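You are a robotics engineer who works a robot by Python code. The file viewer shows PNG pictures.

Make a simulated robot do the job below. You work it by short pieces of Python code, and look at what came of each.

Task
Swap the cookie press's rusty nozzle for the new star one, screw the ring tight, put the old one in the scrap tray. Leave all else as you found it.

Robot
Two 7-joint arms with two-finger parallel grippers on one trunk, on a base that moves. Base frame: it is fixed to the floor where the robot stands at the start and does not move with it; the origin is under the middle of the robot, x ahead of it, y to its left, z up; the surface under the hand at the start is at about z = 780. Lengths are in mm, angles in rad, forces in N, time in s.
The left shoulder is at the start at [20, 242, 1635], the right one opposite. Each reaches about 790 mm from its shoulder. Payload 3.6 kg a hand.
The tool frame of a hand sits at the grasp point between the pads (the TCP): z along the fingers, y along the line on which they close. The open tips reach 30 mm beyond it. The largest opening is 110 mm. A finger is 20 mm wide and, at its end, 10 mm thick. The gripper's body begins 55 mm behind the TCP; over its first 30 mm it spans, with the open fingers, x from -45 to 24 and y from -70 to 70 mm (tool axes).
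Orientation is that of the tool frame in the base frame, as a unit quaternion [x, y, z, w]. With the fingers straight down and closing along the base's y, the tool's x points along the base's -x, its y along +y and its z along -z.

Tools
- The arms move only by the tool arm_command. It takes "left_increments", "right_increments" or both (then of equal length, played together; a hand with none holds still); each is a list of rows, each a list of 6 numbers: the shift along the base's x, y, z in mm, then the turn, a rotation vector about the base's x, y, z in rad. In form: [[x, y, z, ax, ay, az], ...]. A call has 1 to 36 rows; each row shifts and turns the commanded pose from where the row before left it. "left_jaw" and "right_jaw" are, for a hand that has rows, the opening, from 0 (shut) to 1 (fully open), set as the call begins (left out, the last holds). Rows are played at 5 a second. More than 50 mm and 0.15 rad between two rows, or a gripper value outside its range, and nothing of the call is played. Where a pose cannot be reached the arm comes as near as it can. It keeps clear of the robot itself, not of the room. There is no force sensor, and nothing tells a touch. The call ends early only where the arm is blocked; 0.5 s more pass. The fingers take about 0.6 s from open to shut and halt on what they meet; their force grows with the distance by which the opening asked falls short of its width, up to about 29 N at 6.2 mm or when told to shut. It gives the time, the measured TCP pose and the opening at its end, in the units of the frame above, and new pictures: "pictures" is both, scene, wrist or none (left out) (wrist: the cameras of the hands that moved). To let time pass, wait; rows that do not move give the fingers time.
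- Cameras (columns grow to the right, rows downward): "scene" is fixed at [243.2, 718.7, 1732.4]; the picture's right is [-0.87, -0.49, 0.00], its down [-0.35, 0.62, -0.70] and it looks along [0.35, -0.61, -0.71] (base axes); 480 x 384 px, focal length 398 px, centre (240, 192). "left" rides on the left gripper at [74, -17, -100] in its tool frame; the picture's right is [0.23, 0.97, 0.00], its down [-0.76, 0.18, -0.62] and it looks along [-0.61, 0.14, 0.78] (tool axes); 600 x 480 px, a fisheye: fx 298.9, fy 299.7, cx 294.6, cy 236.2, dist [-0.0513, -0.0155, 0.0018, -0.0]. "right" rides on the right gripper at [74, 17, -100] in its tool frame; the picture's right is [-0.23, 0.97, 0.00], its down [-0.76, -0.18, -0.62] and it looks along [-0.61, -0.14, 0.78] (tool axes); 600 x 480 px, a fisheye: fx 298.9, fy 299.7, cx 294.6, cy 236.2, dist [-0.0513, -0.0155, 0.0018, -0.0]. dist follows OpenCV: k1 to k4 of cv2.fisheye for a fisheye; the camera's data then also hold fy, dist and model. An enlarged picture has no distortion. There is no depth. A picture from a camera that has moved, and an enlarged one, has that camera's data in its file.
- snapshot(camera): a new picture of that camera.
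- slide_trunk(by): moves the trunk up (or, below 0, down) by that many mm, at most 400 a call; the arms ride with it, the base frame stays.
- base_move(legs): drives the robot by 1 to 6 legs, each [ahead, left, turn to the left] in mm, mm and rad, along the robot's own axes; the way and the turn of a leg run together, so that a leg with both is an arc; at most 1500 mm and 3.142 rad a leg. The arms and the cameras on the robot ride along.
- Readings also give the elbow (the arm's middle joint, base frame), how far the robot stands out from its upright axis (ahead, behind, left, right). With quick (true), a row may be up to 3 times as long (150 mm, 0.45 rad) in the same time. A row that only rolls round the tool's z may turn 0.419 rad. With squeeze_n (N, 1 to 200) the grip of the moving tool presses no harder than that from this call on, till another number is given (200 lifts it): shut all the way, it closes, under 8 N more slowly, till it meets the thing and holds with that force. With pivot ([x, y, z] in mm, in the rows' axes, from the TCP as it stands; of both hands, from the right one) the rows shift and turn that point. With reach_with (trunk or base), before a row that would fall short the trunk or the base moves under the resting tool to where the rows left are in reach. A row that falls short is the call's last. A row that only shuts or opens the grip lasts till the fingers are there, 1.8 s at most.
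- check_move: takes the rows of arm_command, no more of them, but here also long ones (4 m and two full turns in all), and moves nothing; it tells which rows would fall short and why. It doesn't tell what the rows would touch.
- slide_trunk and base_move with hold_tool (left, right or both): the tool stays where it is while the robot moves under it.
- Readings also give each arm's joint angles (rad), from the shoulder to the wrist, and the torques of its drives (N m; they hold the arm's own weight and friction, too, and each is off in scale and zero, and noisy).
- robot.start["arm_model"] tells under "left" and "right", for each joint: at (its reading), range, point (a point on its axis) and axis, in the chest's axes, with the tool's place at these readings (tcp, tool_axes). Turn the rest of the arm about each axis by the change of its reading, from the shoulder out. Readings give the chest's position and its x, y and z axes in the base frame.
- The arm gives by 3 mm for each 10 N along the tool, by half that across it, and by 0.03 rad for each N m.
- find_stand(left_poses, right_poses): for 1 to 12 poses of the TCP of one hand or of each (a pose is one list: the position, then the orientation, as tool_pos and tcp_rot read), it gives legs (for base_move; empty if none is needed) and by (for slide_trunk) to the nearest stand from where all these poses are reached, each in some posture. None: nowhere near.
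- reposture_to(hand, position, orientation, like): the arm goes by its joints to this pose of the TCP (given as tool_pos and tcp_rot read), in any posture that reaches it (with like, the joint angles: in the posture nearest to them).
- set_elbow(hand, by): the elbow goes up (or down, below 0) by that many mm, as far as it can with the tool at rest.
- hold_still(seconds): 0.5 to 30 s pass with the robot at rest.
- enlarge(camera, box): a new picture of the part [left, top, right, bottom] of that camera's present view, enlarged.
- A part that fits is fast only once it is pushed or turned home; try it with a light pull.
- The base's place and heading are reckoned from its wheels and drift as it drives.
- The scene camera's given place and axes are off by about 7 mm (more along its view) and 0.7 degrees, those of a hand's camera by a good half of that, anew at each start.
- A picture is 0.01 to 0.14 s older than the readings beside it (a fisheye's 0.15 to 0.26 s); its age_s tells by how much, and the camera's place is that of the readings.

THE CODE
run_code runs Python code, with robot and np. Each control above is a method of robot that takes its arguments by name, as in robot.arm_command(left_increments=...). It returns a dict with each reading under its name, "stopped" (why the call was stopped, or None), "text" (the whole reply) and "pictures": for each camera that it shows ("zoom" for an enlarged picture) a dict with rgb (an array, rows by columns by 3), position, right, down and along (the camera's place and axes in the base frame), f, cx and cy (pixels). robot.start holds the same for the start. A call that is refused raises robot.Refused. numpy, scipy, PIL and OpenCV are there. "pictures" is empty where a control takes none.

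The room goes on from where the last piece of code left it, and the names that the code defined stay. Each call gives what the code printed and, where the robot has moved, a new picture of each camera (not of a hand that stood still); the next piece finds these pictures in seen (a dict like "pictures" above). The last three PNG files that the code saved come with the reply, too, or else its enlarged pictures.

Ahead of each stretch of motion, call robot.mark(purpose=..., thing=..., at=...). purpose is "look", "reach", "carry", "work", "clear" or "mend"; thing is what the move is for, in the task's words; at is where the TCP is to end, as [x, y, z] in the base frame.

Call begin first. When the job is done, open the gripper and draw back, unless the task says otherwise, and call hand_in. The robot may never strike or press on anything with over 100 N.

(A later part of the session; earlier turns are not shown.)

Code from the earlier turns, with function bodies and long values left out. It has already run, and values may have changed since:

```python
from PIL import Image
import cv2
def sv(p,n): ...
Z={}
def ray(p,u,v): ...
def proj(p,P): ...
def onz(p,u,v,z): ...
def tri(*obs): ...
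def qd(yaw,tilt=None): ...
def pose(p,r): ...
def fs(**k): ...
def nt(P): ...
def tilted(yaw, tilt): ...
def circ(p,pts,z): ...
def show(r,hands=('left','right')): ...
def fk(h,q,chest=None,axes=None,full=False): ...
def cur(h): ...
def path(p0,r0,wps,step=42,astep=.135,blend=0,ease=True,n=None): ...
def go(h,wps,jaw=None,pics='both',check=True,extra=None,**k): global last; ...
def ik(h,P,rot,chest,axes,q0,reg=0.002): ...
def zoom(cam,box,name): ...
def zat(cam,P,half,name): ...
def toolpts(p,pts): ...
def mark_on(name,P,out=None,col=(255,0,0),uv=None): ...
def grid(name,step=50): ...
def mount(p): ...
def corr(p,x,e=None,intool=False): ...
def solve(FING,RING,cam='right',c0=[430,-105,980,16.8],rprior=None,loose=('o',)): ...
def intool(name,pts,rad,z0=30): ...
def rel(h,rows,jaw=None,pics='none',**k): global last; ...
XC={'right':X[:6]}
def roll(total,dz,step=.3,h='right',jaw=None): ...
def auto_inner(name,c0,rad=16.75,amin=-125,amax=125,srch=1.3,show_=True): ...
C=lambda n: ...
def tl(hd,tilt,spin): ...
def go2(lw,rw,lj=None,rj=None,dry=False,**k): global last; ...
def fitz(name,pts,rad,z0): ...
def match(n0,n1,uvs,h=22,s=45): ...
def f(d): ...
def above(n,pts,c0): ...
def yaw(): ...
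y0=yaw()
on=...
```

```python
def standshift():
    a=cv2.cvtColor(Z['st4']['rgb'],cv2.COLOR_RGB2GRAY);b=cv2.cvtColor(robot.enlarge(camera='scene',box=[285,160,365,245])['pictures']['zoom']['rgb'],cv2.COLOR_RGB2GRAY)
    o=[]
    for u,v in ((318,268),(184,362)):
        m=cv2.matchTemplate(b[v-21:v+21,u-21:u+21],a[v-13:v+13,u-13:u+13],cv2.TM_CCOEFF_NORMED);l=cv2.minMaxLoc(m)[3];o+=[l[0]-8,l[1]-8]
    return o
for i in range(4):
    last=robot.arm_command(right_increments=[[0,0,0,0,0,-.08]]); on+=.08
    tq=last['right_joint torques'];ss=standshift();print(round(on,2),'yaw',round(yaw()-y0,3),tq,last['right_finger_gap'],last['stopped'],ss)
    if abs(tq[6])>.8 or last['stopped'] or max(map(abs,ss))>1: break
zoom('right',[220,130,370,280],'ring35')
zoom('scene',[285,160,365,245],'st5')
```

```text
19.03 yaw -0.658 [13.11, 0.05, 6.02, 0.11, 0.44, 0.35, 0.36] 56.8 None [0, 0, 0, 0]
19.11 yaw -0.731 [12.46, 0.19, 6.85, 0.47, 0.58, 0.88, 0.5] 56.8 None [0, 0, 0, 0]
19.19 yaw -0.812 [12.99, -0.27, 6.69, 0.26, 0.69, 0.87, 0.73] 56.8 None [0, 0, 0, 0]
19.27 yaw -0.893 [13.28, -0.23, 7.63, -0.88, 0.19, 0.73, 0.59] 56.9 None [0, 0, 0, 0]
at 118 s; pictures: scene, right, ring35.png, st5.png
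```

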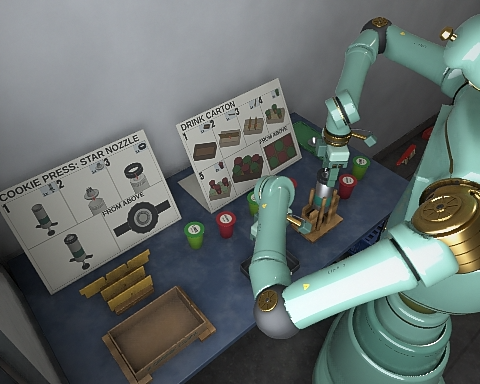

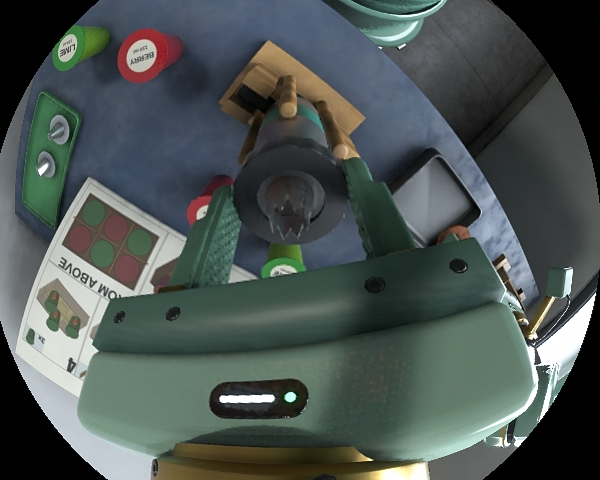

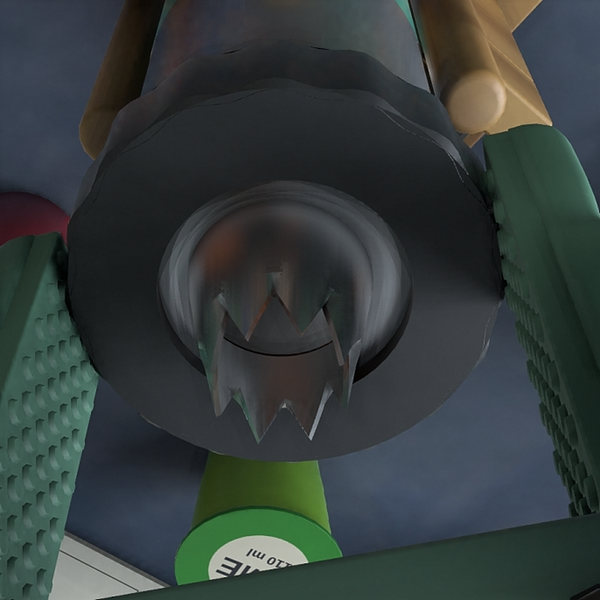

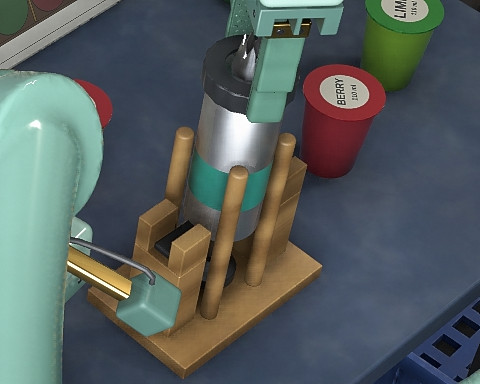

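```python
from scipy.ndimage import map_coordinates
def unwrap(n,c,rad=29.0):
    p=corr(Z[n],XC['right'],intool=True);im=Z[n]['rgb'].astype(float)
    a=np.radians(np.linspace(-55,75,780));z=np.linspace(20,-4,120)
    A,ZZ=np.meshgrid(a,z);P=np.c_[c[0]+rad*np.cos(A.ravel()),c[1]+rad*np.sin(A.ravel()),c[2]+ZZ.ravel()]
    uv=proj(p,P);o=np.stack([map_coordinates(im[...,k],uv[:,::-1].T,order=1) for k in range(3)],1).reshape(120,780,3)
    return np.clip((o/140)**.7*255,0,255).astype(np.uint8)
I={'ring32':[(153,275),(281,165),(410,275),(165,228),(200,190),(360,187),(395,225)],'ring33':[(152,272),(281,165),(409,272),(165,226),(200,189),(360,187),(395,225)],
   'ring34':[(151,272),(281,164),(409,272),(165,224),(200,188),(360,186),(395,224)],'ring35':[(158,285),(285,180),(412,285),(171,239),(206,203),(363,201),(398,239)]}
out=[]
for n in I:
    c,e=intool(n,I[n],16.75);print(n,c,e);out.append(unwrap(n,c))
im=np.vstack(out).copy()
for k in range(0,780,60): cv2.line(im,(k,0),(k,8),(255,0,0),1)
Image.fromarray(im).save('unw.png')
```

```text
ring32 [ 0.75 -0.04 19.24] 0.10568000653600507
ring33 [ 0.9  -0.11 19.05] 0.12449238256786543
ring34 [ 1.22 -0.08 18.62] 0.14330952589947543
ring35 [-1.34 -0.07 19.49] 0.131294848411315
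at 118 s; pictures: unw.png
```

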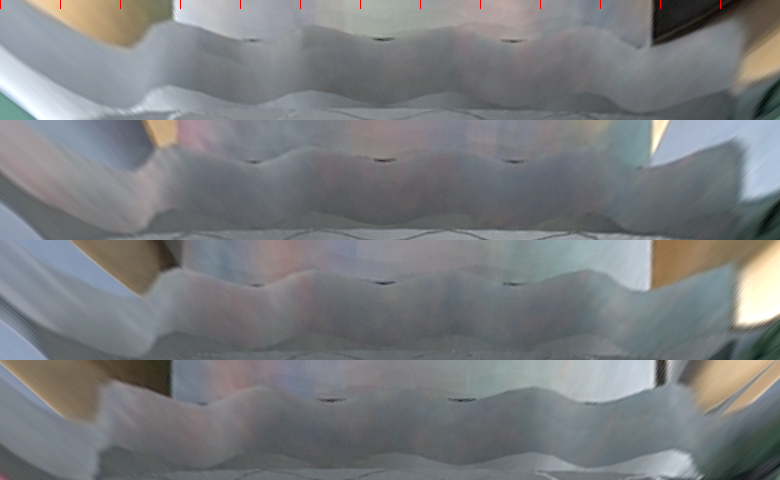

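```python
s=robot.snapshot(camera='left')['pictures']['left'];s['tool']=cur('left');s['cam']='left';pl=C(s)
cs=np.array([onz(pl,u,v,805) for u,v in [(226,48),(409,121),(187,180)]]);print(cs,(cs[1]+cs[2])/2)
robot.mark(purpose='clear',thing="cookie press's ring",at=[431,-104,1075])
rel('right',[[0]*6],jaw=0.75)
zoom('right',[220,130,370,280],'ring36')
p,r=cur('right');pL,rL=cur('left')
robot.mark(purpose='carry',thing='rusty nozzle',at=[491,126,825])
go2([([491,126,840],rL),([491,126,828],rL)],[(p+[0,0,55],r),([425,-190,1085],r)],step=25,blend=.4)
zoom('left',[210,90,390,270],'old5')
zoom('scene',[305,160,345,200],'fin1')
```

```text
[[414.68  75.51 805.  ]
 [461.15 201.29 805.  ]
 [513.59  38.13 805.  ]] [487.37 119.71 805.  ]
stopped None t 118.3
right [ 432.3 -103.2 1007.5] q [-0.262, 0.965, -0.001, 0.001] gap 83.0 
  j [1.77, 0.457, -1.843, 2.175, 1.984, -1.593, 1.653] 
  tq [12.44, 0.46, 6.41, 0.12, -0.02, 0.09, 0.0] elbow [439.0, -385.0, 1265.8]
chest [128.1, -29.1, 1248.0] [0.9951, -0.0009, -0.0985] travel [-362.0, 401.0] base [96.9, -33.9, -0.002]
7 every row is in reach
stopped None t 120.1
left [492.  125.9 827.8] q [0.101, 0.995, -0.001, 0.0] gap 22.3 
  j [0.831, 0.613, -1.243, 1.791, 1.463, -1.836, 1.461] 
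  tq [16.9, 1.05, 7.03, 6.43, 0.08, -0.1, 0.14] elbow [336.0, 370.5, 1050.2]
right [ 422.1 -190.8 1084.2] q [-0.262, 0.965, -0.001, 0.002] gap 83.0 
  j [1.988, 0.794, -1.803, 2.349, 2.241, -1.698, 1.503] 
  tq [11.25, -0.92, 5.67, -1.77, 0.11, -0.02, -0.03] elbow [377.9, -476.1, 1313.0]
chest [128.2, -29.0, 1247.9] [0.9951, -0.0009, -0.0985] travel [-362.0, 401.0] base [96.8, -33.9, -0.002]
at 120 s; pictures: scene, right, left, ring36.png, old5.png, fin1.png
```

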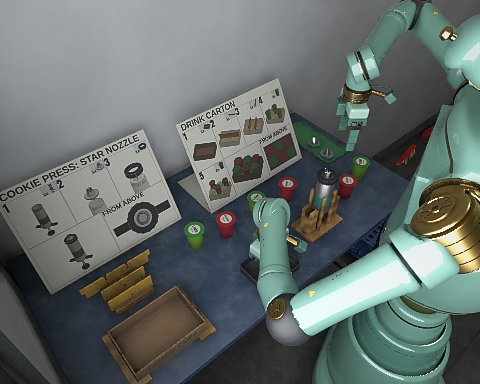

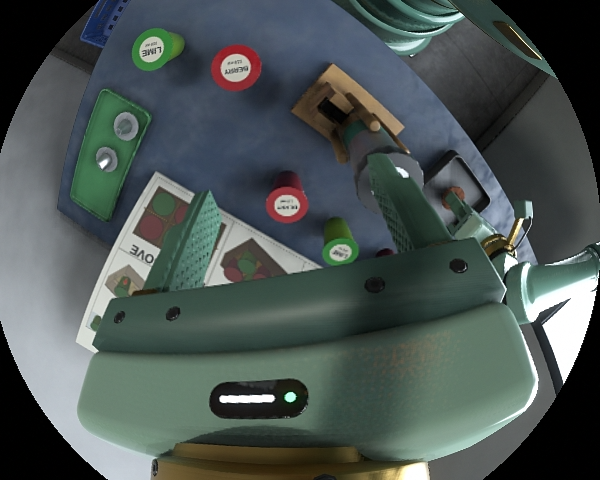

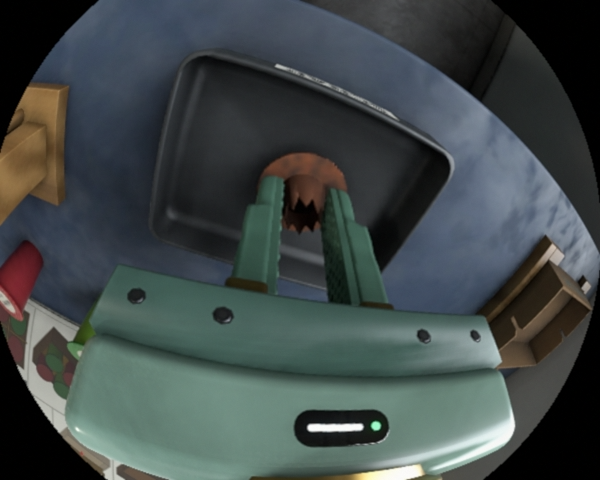

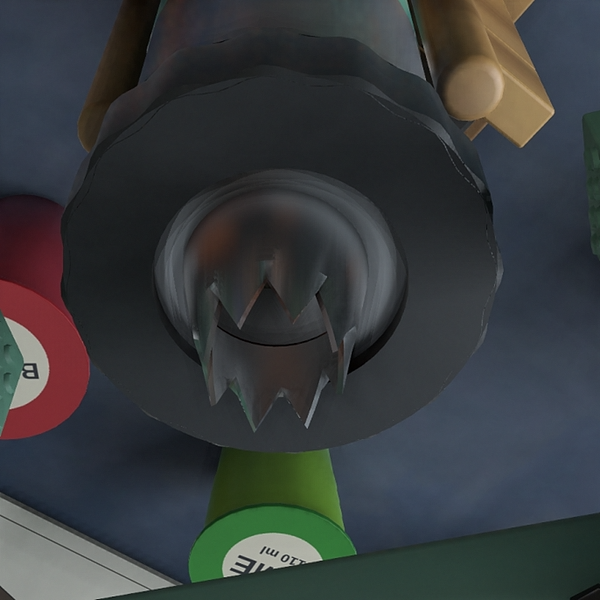

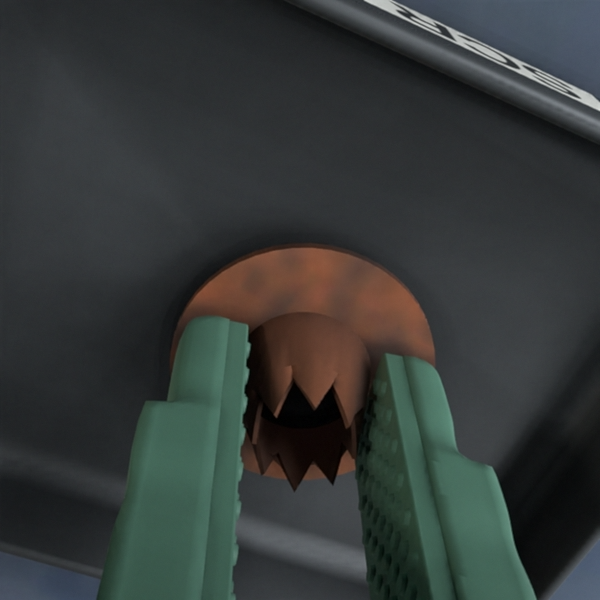

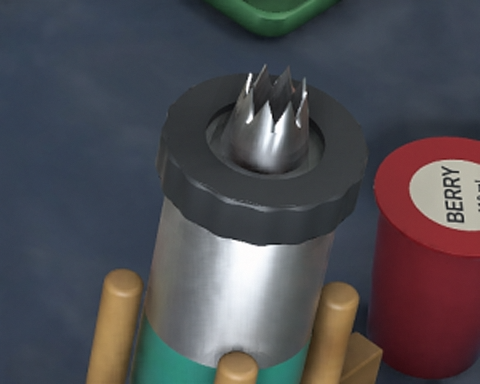

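```python
rel('left',[[0,0,-2.5,0,0,0],[0,0,-1.5,0,0,0]])
robot.mark(purpose='clear',thing='rusty nozzle',at=[450,240,950])
rel('left',[[0]*6],jaw=0.45,squeeze_n=200)
p,r=cur('left')
go('left',[(p+[0,0,55],r),([450,240,950],r)],pics='none',step=40,blend=.4)
zoom('scene',[225,150,375,300],'fin2')
zat('left',[491,126,790],50,'fin3')
zoom('scene',[160,100,400,260],'fin4')
```

```text
stopped None t 120.5
left [491.2 125.5 827.1] q [0.101, 0.995, -0.001, 0.0] gap 22.3 
  j [0.829, 0.611, -1.243, 1.785, 1.457, -1.831, 1.456] 
  tq [15.74, 0.61, 6.19, 3.84, -0.09, 0.11, 0.11] elbow [335.5, 368.9, 1051.2]
chest [127.6, -29.1, 1248.1] [0.9952, -0.0009, -0.098] travel [-362.0, 401.0] base [96.8, -33.9, -0.002]
stopped None t 121.1
left [493.2 126.5 822.9] q [0.101, 0.995, -0.001, 0.0] gap 49.5 
  j [0.826, 0.607, -1.243, 1.778, 1.452, -1.826, 1.45] 
  tq [16.0, 0.51, 6.86, 6.63, 0.06, 0.05, 0.14] elbow [334.5, 369.7, 1048.7]
chest [128.2, -29.1, 1247.9] [0.9951, -0.001, -0.0985] travel [-362.0, 401.0] base [96.9, -33.9, -0.002]
stopped None t 122.9
left [448.7 238.9 951.6] q [0.101, 0.995, -0.002, 0.0] gap 49.5 
  j [0.941, 1.091, -1.114, 2.224, 1.833, -1.948, 1.487] 
  tq [14.31, 2.92, 7.12, 3.5, 0.11, -0.18, 0.14] elbow [282.5, 478.1, 1143.4]
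chest [128.0, -29.1, 1248.5] [0.9952, -0.0009, -0.0981] travel [-362.0, 401.0] base [96.9, -34.0, -0.002]
at 123 s; pictures: scene, left, fin2.png, fin3.png, fin4.png
```

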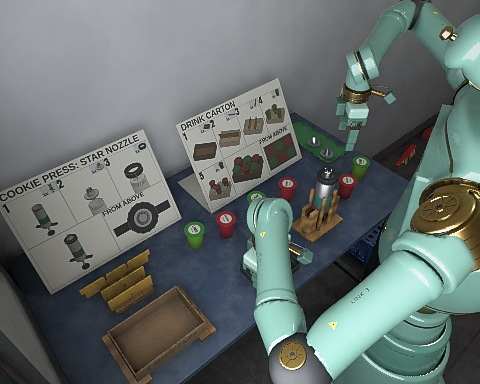

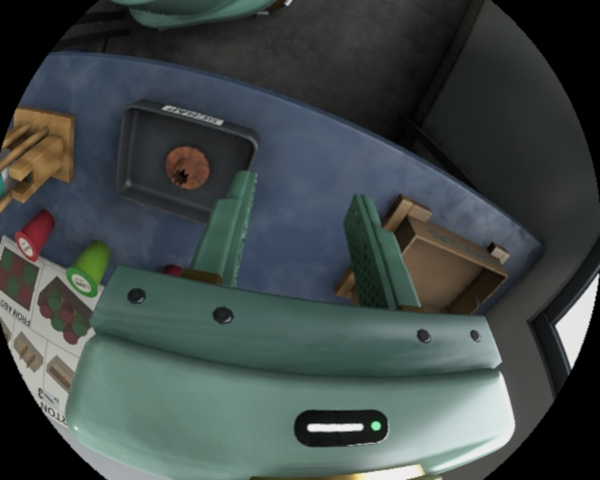

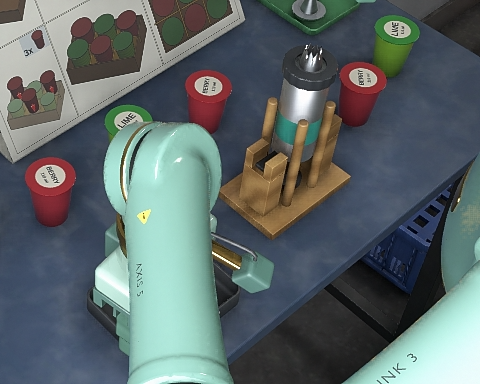

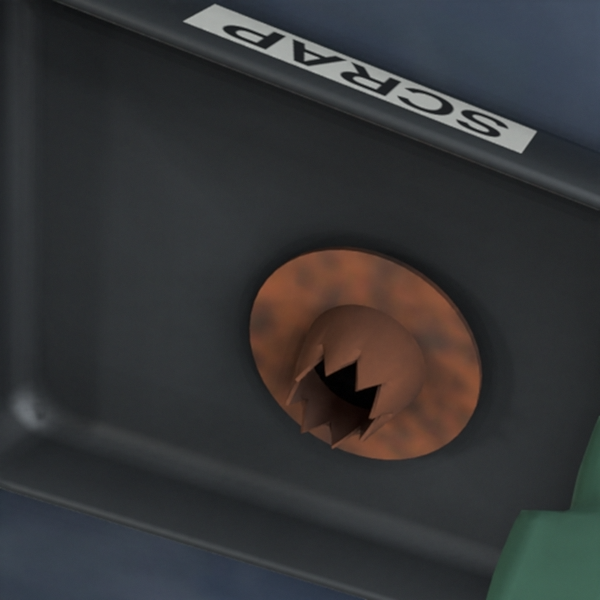

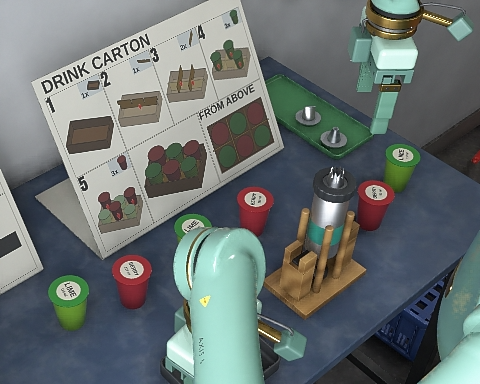

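Request:
hand_in()

```text
Handed in.
```

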